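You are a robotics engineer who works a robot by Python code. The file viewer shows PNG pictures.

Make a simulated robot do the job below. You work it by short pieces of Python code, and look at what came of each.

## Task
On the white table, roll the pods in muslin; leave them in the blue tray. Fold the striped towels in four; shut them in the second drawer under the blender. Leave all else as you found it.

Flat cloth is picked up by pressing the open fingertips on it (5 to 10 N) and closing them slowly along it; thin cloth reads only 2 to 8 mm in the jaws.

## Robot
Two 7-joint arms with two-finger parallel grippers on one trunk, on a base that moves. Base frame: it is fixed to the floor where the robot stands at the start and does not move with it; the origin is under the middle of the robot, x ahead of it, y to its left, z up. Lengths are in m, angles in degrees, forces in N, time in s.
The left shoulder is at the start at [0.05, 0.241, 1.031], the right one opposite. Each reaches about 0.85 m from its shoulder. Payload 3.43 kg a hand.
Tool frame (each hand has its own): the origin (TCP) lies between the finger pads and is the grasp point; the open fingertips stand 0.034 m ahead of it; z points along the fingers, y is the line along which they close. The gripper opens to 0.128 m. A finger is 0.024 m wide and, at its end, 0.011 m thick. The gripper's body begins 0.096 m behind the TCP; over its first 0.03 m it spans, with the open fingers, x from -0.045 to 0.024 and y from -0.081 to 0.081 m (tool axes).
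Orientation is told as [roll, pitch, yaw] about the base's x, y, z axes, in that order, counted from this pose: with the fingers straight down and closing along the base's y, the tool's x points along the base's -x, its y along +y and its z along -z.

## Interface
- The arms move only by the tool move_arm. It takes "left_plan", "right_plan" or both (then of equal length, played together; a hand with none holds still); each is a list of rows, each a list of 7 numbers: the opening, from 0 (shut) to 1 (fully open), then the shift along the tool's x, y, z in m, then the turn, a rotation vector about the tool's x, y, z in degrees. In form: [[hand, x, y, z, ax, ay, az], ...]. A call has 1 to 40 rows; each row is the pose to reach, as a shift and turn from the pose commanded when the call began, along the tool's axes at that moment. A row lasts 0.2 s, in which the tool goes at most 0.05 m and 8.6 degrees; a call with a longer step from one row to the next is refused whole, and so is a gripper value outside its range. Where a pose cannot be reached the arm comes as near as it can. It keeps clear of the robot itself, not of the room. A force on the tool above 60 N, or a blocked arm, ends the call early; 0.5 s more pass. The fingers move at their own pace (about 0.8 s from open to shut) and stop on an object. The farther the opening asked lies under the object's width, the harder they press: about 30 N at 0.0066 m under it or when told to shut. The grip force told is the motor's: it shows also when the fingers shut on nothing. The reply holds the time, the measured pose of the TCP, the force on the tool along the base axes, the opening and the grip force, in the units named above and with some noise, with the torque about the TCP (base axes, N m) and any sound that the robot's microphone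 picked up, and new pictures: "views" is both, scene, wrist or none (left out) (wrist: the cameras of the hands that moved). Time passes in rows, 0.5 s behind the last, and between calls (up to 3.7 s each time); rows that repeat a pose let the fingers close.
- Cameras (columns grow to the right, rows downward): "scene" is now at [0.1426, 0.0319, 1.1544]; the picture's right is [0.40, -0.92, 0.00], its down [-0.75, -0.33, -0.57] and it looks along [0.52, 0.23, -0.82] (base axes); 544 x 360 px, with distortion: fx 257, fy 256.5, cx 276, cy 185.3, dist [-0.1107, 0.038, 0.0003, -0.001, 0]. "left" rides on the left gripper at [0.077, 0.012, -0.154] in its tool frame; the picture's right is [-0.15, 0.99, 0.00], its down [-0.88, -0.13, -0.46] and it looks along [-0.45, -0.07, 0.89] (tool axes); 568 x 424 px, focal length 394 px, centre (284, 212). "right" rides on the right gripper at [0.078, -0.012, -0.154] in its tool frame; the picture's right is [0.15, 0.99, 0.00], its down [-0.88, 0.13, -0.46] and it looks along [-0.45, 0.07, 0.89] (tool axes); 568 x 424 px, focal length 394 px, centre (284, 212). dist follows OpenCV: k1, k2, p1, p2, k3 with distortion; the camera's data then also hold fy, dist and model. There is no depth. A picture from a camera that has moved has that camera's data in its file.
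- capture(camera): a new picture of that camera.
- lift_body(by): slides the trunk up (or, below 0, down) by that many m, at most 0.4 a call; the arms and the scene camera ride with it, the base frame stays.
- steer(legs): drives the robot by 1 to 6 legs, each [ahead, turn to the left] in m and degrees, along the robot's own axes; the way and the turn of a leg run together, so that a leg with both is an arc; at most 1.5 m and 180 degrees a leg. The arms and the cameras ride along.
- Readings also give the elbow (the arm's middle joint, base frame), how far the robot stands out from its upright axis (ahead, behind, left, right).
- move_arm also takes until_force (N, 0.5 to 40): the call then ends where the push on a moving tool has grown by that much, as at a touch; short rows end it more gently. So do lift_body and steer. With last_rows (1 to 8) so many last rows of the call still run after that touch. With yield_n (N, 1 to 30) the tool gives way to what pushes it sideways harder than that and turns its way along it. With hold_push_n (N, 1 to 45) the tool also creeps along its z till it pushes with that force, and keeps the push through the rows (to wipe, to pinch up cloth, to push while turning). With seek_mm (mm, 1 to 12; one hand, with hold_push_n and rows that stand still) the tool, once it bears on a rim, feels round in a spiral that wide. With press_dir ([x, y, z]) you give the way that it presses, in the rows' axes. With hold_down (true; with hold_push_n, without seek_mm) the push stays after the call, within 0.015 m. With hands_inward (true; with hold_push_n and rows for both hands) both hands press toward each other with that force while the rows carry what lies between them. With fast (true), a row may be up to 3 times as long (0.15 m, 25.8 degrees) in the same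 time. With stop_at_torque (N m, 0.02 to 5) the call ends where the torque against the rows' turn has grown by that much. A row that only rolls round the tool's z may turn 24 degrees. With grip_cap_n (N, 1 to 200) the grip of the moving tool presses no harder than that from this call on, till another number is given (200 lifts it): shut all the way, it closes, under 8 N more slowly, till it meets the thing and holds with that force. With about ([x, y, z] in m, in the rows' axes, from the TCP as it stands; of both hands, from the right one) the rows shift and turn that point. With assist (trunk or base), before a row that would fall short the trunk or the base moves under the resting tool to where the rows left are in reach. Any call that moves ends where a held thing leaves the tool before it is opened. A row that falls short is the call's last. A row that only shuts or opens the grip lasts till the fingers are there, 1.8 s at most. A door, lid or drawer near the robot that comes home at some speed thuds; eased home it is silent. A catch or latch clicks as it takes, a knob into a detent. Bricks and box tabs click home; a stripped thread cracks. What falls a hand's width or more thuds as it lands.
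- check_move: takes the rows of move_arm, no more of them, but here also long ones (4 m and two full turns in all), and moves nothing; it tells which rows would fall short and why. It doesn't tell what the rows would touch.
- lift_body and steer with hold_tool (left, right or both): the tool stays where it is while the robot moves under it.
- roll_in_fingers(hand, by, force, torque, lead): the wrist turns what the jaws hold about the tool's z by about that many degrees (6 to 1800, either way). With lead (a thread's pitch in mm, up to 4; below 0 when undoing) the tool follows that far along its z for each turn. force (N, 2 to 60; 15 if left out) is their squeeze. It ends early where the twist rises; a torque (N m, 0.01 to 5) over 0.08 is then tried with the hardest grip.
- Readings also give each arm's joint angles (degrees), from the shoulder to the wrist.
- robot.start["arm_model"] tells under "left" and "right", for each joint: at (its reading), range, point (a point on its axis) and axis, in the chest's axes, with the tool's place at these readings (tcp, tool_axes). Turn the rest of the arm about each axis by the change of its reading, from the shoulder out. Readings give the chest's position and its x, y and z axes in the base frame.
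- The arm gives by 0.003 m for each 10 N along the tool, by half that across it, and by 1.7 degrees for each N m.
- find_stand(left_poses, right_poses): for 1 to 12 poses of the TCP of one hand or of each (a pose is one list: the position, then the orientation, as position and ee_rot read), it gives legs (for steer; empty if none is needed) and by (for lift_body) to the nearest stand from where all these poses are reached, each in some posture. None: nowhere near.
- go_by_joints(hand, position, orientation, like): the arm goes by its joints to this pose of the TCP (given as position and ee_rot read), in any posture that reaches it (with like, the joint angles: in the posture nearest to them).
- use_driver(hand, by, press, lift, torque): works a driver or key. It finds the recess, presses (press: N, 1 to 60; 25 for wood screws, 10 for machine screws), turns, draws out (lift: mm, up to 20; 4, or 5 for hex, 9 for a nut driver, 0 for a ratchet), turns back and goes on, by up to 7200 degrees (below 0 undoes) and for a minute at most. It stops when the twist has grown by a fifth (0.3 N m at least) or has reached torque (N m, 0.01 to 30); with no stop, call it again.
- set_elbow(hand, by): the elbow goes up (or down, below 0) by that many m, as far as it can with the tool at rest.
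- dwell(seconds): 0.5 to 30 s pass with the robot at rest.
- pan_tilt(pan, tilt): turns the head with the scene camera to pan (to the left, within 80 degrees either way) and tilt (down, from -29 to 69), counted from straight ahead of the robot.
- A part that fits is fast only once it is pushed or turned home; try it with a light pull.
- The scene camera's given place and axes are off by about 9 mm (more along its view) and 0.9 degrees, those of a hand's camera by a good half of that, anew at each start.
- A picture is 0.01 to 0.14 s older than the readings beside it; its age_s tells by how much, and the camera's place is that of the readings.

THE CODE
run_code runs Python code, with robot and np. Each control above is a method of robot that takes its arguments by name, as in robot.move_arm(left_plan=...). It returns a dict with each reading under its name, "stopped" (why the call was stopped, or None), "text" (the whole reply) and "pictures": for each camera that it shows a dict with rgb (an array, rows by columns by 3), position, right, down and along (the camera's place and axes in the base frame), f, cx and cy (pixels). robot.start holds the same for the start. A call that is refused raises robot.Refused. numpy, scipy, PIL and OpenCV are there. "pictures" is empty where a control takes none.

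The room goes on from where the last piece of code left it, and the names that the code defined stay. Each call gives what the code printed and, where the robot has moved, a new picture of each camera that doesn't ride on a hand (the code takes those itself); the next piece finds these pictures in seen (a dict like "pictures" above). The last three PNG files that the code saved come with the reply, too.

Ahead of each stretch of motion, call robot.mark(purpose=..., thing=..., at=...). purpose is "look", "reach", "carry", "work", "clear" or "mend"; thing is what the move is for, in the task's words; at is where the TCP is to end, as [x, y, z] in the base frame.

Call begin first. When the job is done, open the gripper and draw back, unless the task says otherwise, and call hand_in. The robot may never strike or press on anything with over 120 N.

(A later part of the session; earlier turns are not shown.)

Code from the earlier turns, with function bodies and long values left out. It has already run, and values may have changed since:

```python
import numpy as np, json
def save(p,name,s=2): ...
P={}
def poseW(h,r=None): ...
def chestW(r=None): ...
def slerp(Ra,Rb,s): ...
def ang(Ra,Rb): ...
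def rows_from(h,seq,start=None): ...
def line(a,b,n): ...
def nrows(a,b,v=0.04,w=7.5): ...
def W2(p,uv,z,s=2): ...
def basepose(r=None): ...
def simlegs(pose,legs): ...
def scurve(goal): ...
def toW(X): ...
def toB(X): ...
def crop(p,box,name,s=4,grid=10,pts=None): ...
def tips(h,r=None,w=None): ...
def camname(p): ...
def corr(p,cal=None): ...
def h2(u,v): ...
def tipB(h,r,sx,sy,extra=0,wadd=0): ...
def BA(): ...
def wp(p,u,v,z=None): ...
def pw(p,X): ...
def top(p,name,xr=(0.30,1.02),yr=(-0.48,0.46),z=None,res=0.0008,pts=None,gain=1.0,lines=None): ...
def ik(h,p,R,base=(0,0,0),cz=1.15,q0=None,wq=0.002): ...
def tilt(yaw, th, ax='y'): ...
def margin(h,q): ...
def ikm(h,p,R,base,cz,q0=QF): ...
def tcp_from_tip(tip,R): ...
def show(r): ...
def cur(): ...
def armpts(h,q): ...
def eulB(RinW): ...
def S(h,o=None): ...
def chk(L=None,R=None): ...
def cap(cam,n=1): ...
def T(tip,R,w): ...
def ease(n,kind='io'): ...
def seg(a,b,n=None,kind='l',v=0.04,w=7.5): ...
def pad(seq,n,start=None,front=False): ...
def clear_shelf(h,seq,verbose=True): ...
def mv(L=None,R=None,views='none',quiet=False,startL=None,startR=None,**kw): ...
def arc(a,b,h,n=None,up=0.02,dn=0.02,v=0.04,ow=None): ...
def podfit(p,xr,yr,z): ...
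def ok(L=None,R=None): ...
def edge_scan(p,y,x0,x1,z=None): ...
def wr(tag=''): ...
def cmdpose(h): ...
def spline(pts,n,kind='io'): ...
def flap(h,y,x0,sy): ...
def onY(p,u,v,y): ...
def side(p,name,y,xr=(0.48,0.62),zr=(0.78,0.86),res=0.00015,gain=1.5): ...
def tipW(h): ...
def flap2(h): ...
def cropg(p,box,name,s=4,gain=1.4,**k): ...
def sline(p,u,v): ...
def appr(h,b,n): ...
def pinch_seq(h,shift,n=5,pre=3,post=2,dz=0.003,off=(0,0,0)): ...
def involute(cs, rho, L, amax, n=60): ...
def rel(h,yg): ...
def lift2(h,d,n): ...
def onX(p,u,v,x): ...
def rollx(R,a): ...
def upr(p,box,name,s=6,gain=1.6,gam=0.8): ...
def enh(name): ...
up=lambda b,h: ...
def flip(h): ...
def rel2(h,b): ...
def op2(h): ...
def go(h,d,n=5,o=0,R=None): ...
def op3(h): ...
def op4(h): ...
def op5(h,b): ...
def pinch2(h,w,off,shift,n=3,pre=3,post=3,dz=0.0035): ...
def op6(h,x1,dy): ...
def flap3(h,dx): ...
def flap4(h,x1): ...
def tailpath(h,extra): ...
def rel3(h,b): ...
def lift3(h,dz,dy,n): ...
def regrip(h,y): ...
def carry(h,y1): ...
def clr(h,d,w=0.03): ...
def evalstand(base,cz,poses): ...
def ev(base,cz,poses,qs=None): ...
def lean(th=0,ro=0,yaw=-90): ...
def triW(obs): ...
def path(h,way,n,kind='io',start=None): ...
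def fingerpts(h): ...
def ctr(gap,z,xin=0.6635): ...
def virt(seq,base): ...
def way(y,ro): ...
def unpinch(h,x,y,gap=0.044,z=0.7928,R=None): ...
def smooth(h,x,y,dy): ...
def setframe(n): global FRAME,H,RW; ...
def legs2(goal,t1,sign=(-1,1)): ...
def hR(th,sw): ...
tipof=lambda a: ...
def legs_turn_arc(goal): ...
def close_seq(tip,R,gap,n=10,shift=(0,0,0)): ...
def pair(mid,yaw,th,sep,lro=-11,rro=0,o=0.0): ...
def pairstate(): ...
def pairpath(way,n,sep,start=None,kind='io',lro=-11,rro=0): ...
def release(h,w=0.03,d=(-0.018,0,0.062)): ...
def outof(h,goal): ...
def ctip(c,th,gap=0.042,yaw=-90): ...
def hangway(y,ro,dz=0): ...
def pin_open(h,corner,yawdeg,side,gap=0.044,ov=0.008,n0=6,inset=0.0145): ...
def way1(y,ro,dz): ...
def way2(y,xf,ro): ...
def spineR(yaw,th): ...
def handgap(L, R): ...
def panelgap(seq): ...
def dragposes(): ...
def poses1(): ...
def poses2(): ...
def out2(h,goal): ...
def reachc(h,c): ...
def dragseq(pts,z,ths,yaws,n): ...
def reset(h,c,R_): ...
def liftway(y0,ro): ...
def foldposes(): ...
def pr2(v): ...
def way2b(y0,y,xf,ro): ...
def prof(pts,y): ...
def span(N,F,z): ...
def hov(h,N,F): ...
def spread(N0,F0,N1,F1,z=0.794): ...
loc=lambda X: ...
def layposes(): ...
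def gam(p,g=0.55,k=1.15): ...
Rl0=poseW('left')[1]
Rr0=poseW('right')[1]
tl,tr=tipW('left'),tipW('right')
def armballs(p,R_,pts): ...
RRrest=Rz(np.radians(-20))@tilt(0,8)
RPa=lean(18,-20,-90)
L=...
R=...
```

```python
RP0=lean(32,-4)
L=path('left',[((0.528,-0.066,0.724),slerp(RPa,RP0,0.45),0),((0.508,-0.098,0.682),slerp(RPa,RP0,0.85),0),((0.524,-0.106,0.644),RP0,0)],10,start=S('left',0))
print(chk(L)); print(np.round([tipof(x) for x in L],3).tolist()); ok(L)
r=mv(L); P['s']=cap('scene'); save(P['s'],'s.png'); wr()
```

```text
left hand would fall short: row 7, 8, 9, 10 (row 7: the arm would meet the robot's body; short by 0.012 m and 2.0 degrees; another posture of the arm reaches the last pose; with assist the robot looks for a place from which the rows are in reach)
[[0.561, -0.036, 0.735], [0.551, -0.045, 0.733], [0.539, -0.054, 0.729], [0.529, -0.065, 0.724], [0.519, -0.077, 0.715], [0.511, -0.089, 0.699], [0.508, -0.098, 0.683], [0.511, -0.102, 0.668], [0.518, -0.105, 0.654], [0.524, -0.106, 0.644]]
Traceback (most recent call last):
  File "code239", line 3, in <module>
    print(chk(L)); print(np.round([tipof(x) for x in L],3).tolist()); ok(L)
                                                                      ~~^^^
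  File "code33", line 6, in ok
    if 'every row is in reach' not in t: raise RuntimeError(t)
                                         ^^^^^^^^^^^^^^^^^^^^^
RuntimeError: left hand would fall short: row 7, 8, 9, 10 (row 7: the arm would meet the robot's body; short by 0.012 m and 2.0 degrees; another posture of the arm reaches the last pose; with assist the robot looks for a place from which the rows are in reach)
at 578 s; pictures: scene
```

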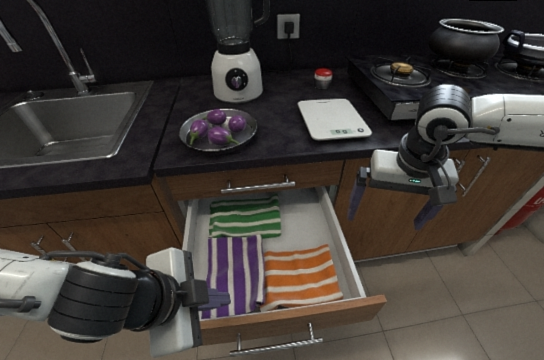

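```python
RP0=lean(20,-6)
L=path('left',[((0.533,-0.066,0.724),slerp(RPa,RP0,0.45),0),((0.516,-0.098,0.686),slerp(RPa,RP0,0.85),0),((0.523,-0.106,0.650),RP0,0)],9,start=S('left',0))
push=path('left',[((0.62,-0.1075,0.646),lean(32,-7),0),((0.74,-0.1095,0.642),lean(46,-8),0),((0.862,-0.1115,0.640),lean(57,-8),0)],18,start=L[-1])
print(chk(L+push)); ok(L+push); print(np.round(np.diff([tipof(x)[0] for x in [L[-1]]+push]),3))
r=mv(L); P['s']=cap('scene'); save(P['s'],'s.png'); wr()
```

```text
every row is in reach
[0.01  0.013 0.015 0.017 0.019 0.021 0.022 0.023 0.024 0.024 0.024 0.023
 0.022 0.02  0.019 0.016 0.014 0.011]
left tcp [ 0.5118 -0.1028  0.6816] tip [ 0.5234 -0.106   0.6498] eul [ 19.8  -5.8 -89.8] w 0.0 g 23.4 F [ 0.8  0.4 -0.3] q [85, 1, -123, 119, 47, -72, 42]
right tcp [ 0.6551 -0.3683  0.8236] tip [ 0.6597 -0.3699  0.7899] eul [  0.   -8.1 -19.9] w 0.128 g 0.0 F [-0.2  1.6 -0.7] q [105, 60, -112, 115, -95, 77, -105]
t 580.2 base [ 0.212 -0.08   1.   ] cz 1.0789 stopped None
["left joints allow a turn about the tool's z of: [90.0, -190.0]"]
at 580 s; pictures: scene, s.png, wr.png
```

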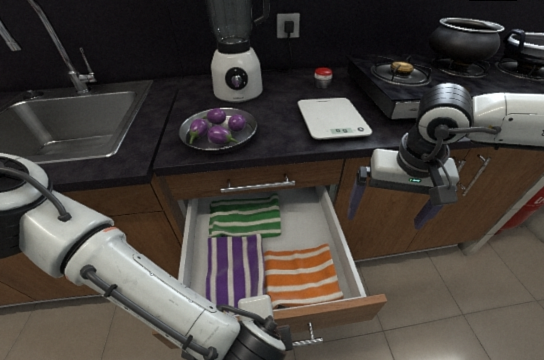

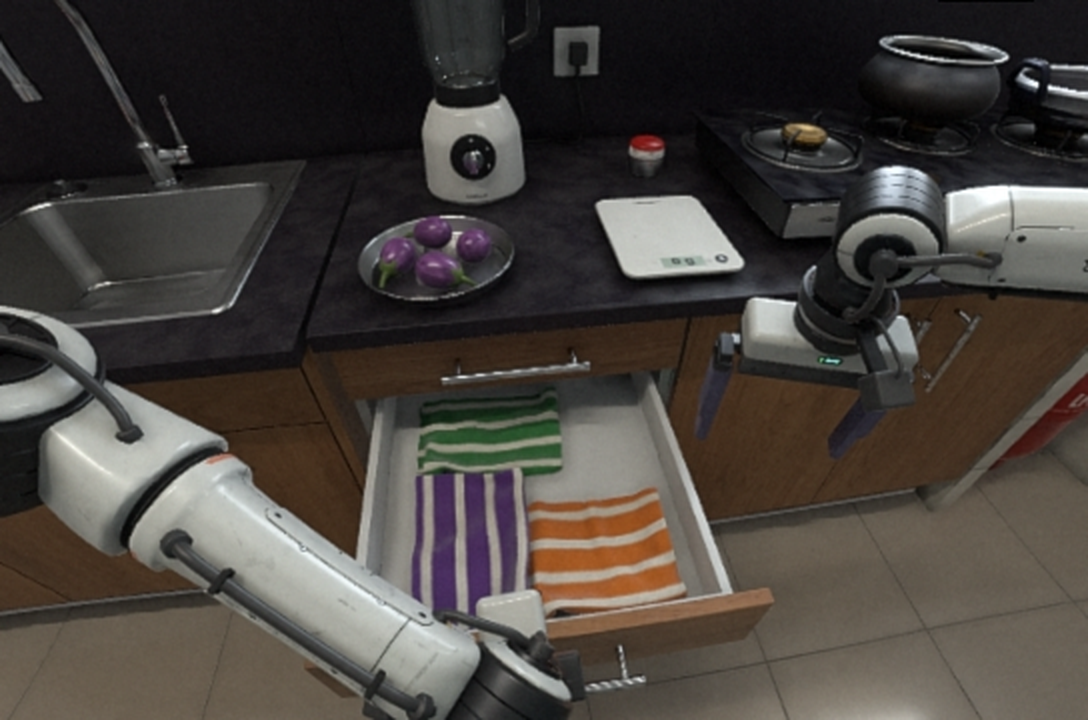

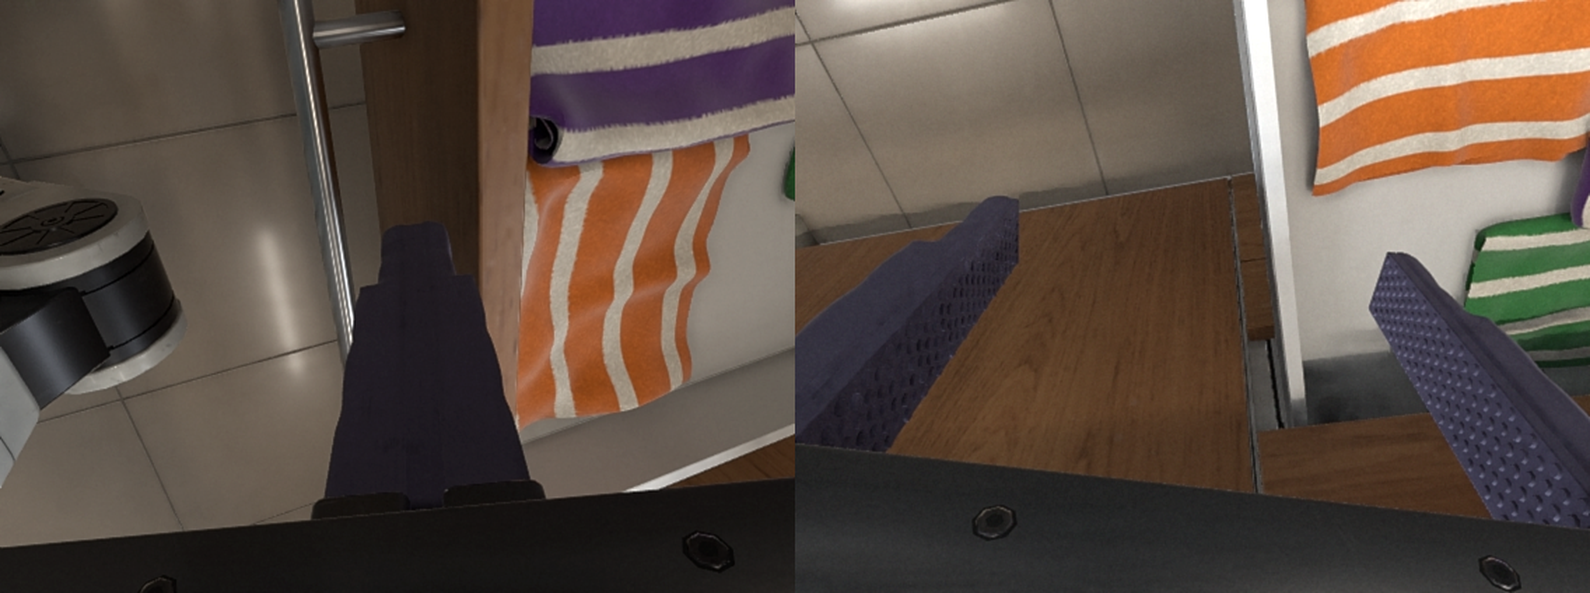

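```python
robot.mark(purpose='work',thing='shut the second drawer under the blender',at=list(toB((0.868,-0.112,0.658))))
push=path('left',[((0.62,-0.1075,0.646),lean(32,-7),0),((0.74,-0.1095,0.642),lean(46,-8),0),((0.862,-0.1115,0.640),lean(57,-8),0)],19,start=S('left',0))
ok(push); r=mv(push); P['s']=cap('scene'); save(P['s'],'s.png'); wr()
```

```text
left tcp [ 0.8332 -0.1085  0.6589] tip [ 0.8617 -0.1112  0.6406] eul [ 57.1  -8.  -90.3] w 0.0 g 22.9 F [ 2.  -1.  -4.1] q [70, -2, -122, 63, 11, -54, 33]
right tcp [ 0.6552 -0.3683  0.8237] tip [ 0.6597 -0.37    0.79  ] eul [  0.   -8.1 -19.9] w 0.128 g 0.0 F [-0.2  0.4 -0.8] q [104, 60, -112, 115, -95, 76, -105]
t 584.4 base [ 0.213 -0.08   1.   ] cz 1.0808 stopped None
["left joints allow a turn about the tool's z of: [220.0, -200.0]"]
at 584 s; pictures: scene, s.png, wr.png
```

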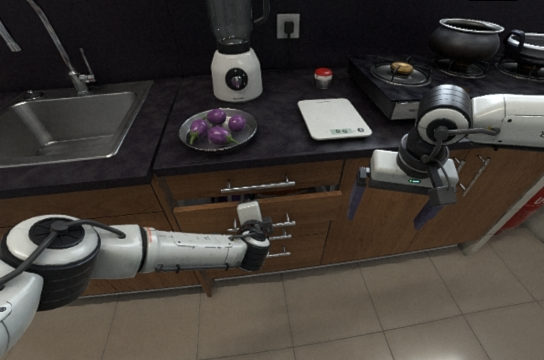

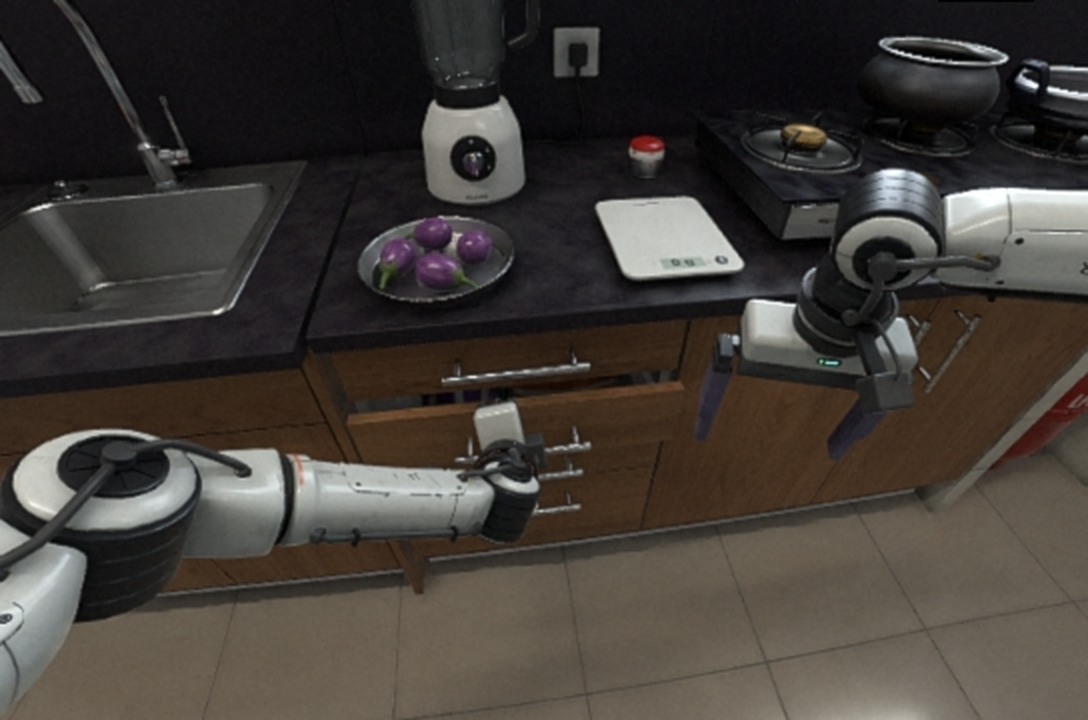

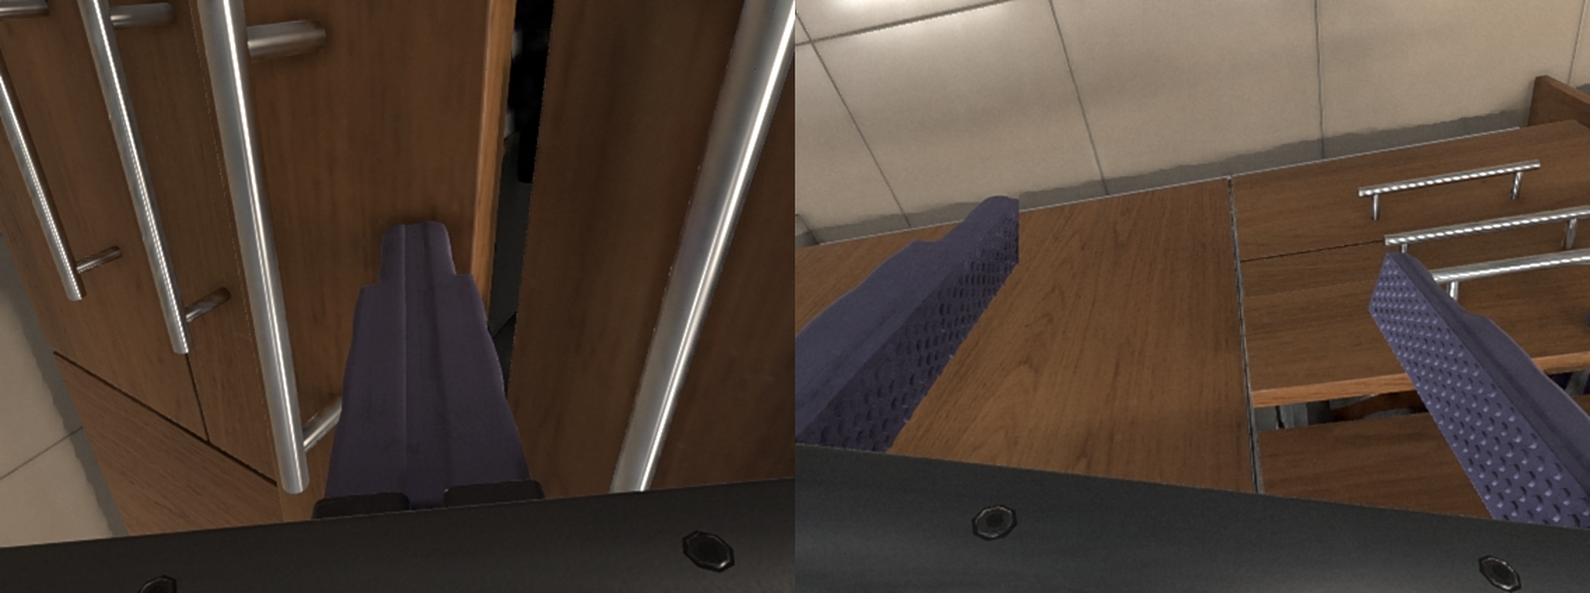

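```python
a=S('left',0); b_=(a[0]+[0.045,-0.0007,0],a[1],0)
L=seg(a,b_,n=12); ok(L); r=mv(L,until_force=14); print(r['text']); P['s']=cap('scene'); save(P['s'],'s.png'); wr()
```

```text
left tcp [ 0.8732 -0.1098  0.6578] tip [ 0.9016 -0.1125  0.6394] eul [ 56.9  -8.  -90.2] w 0.0 g 22.9 F [ 0.3  0.2 -4.1] q [68, -6, -121, 49, 14, -45, 28]
right tcp [ 0.6552 -0.3683  0.8235] tip [ 0.6597 -0.37    0.7898] eul [  0.   -8.1 -19.9] w 0.128 g 0.1 F [ 0.3 -0.  -0.4] q [104, 60, -112, 115, -95, 76, -105]
t 587.6 base [ 0.213 -0.08   1.   ] cz 1.0808 stopped stopped in row 12 (left hand): the force on the tool changed by as much as was asked; the commanded pose now lies on the row's line, as far along as the tool got
["left joints allow a turn about the tool's z of: [210.0, -200.0]", 'heard: click', "stopped in row 12 (left hand): the force on the tool changed by as much as was asked; the commanded pose now lies on the row's line, as far along as the tool got"]
t: 587.6
left_position: [0.4502, 0.1743, 0.6578]
left_ee_rot: [56.9, -8.0, -71.6]
left_contact_force: [0.2, 0.3, -4.1]
left_moment: [-0.06, -0.1, -0.19]
left_width: 0.0
left_grasp_force: 22.9
left_joint angles: [68.2, -6.1, -120.6, 49.4, 13.9, -45.2, 28.4]
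left_elbow: [0.06, 0.278, 0.957]
right_position: [0.3261, -0.1402, 0.8235]
right_ee_rot: [0.0, -8.1, -1.3]
right_contact_force: [0.3, 0.1, -0.4]
right_moment: [-0.1, 0.08, 0.07]
right_width: 0.128
right_grasp_force: 0.1
right_joint angles: [104.4, 60.4, -112.0, 114.6, -95.4, 76.4, -104.9]
right_elbow: [0.183, -0.413, 1.116]
left joints allow a turn about the tool's z of: [210.0, -200.0]
trunk travel left (down, up): [-0.252, 0.149]
robot x, y, heading: [-0.1854, -0.0083, 19.6]
stands out: [0.7, 0.28, 0.3, 0.57]
chest position: [-0.1874, -0.0125, 1.0808]
chest axes: [[0.9426, 0.3339, -0.0001], [-0.3339, 0.9426, -0.0001], [0.0, 0.0001, 1.0]]
head pan, tilt: [-9.9, 45.0]
heard: click
stopped in row 12 (left hand): the force on the tool changed by as much as was asked; the commanded pose now lies on the row's line, as far along as the tool got
at 588 s; pictures: scene, s.png, wr.png
```

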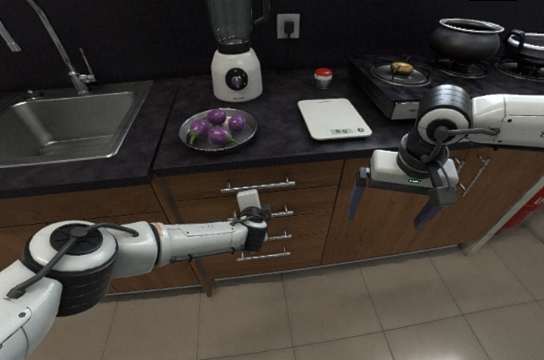

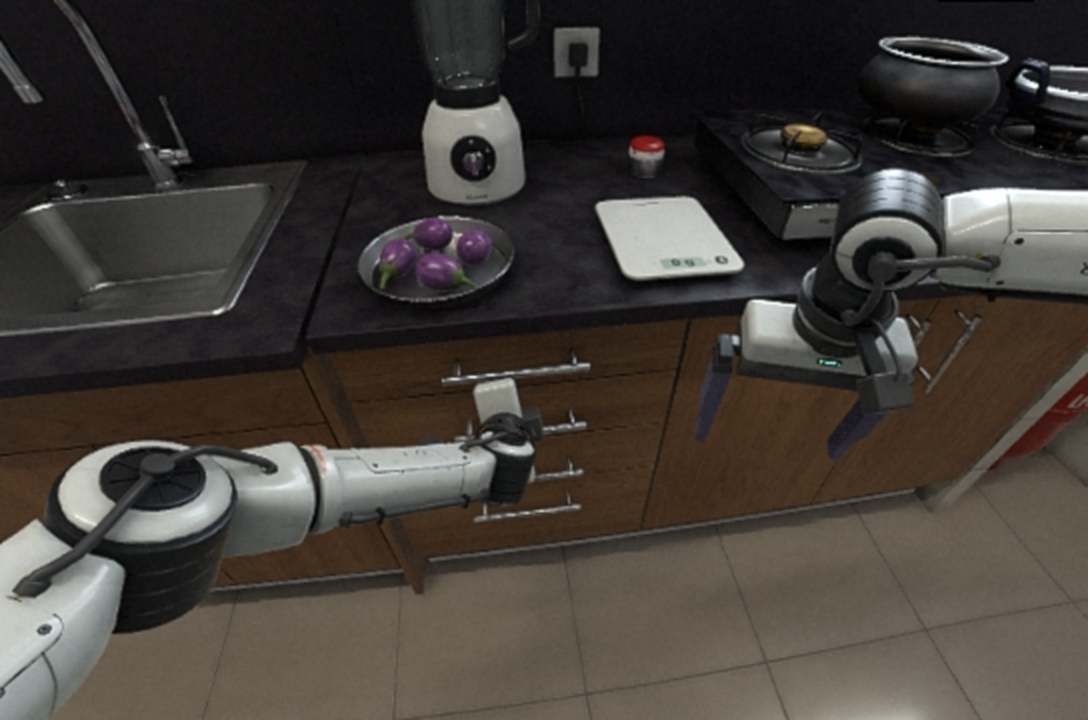

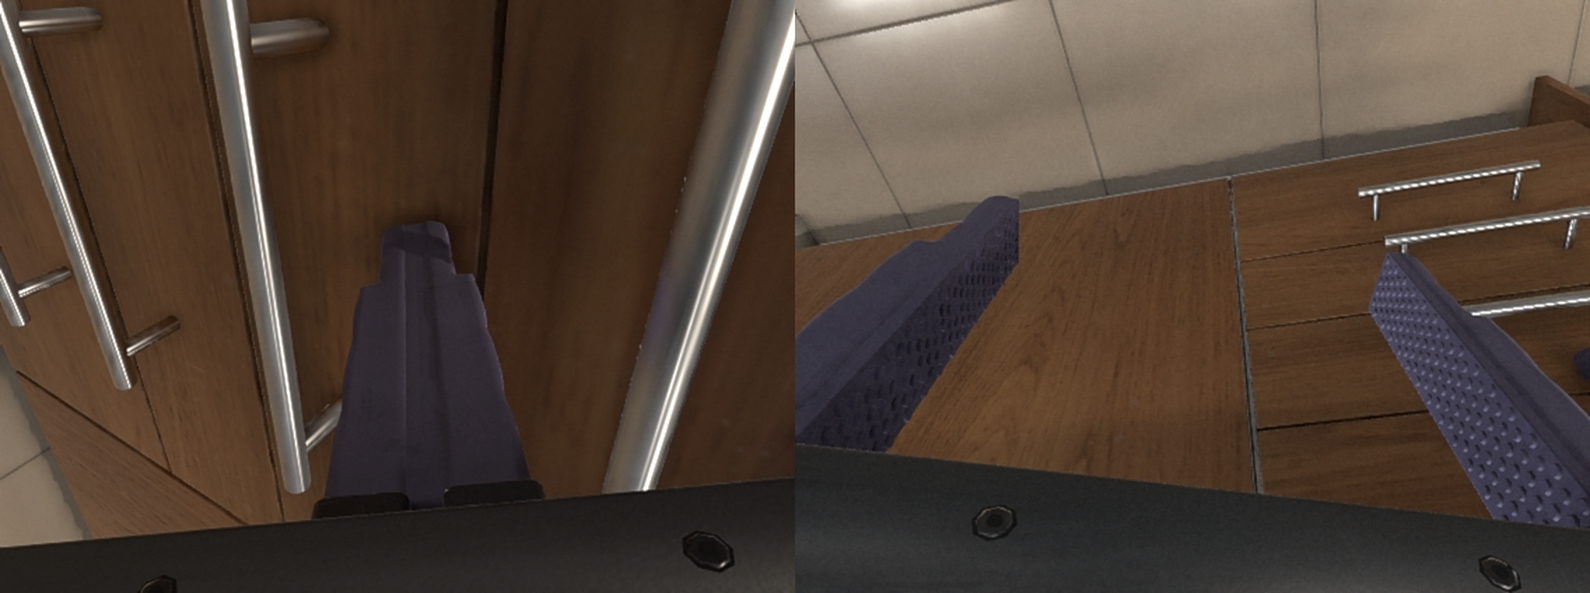

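```python
t=tipW('left'); Rn=poseW('left')[1]; RE=lean(22,-6)
L=path('left',[(t-Rn[:,2]*0.085,Rn,0.0),((0.745,-0.03,0.735),slerp(Rn,RE,0.5),0.06),((0.67,0.10,0.78),RE,0.128)],14,start=S('left',0))
robot.mark(purpose='clear',thing='second drawer under the blender',at=list(toB(L[-1][0])))
ok(L); r=mv(L); P['s']=cap('scene',4); save(P['s'],'s.png'); cropg(P['s'],(150,150,370,300),'c1.png',s=5,gain=1.7)
```

```text
left tcp [0.656  0.1036 0.8116] tip [0.6689 0.1003 0.7803] eul [ 22.3  -5.9 -90. ] w 0.128 g 0.1 F [ 1.4 -0.2 -1.1] q [105, 50, -118, 125, 66, -60, -8]
right tcp [ 0.6552 -0.3682  0.8236] tip [ 0.6597 -0.3698  0.7899] eul [  0.   -8.1 -19.9] w 0.128 g 0.2 F [ 0.8 -0.2 -0.9] q [104, 60, -112, 115, -95, 76, -105]
t 591.4 base [ 0.212 -0.08   1.   ] cz 1.0802 stopped None
["left joints allow a turn about the tool's z of: [170.0, -190.0]"]
at 591 s; pictures: scene, s.png, c1.png
```

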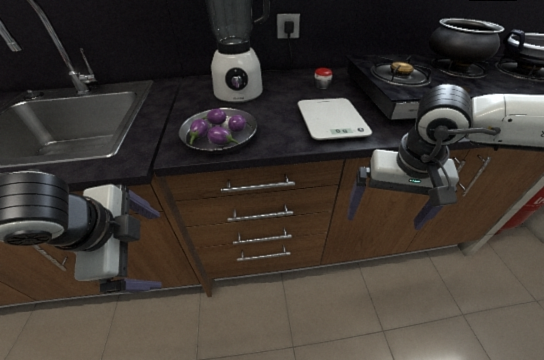

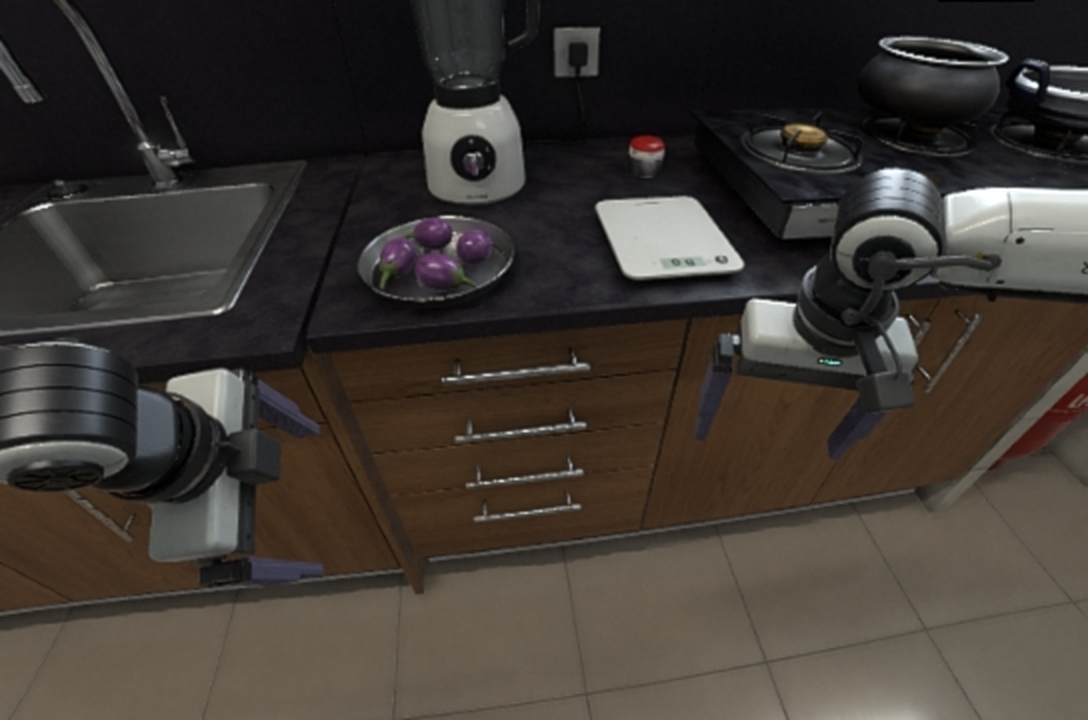

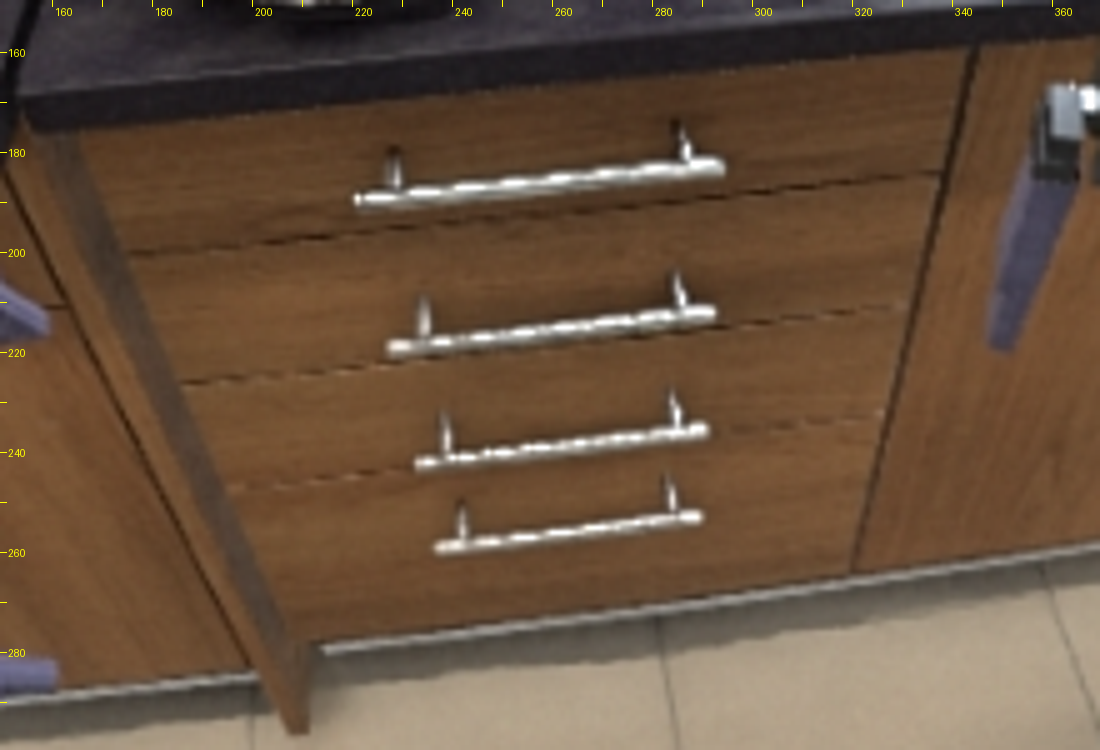

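Request:
hand_in()

```text
Handed in.
```

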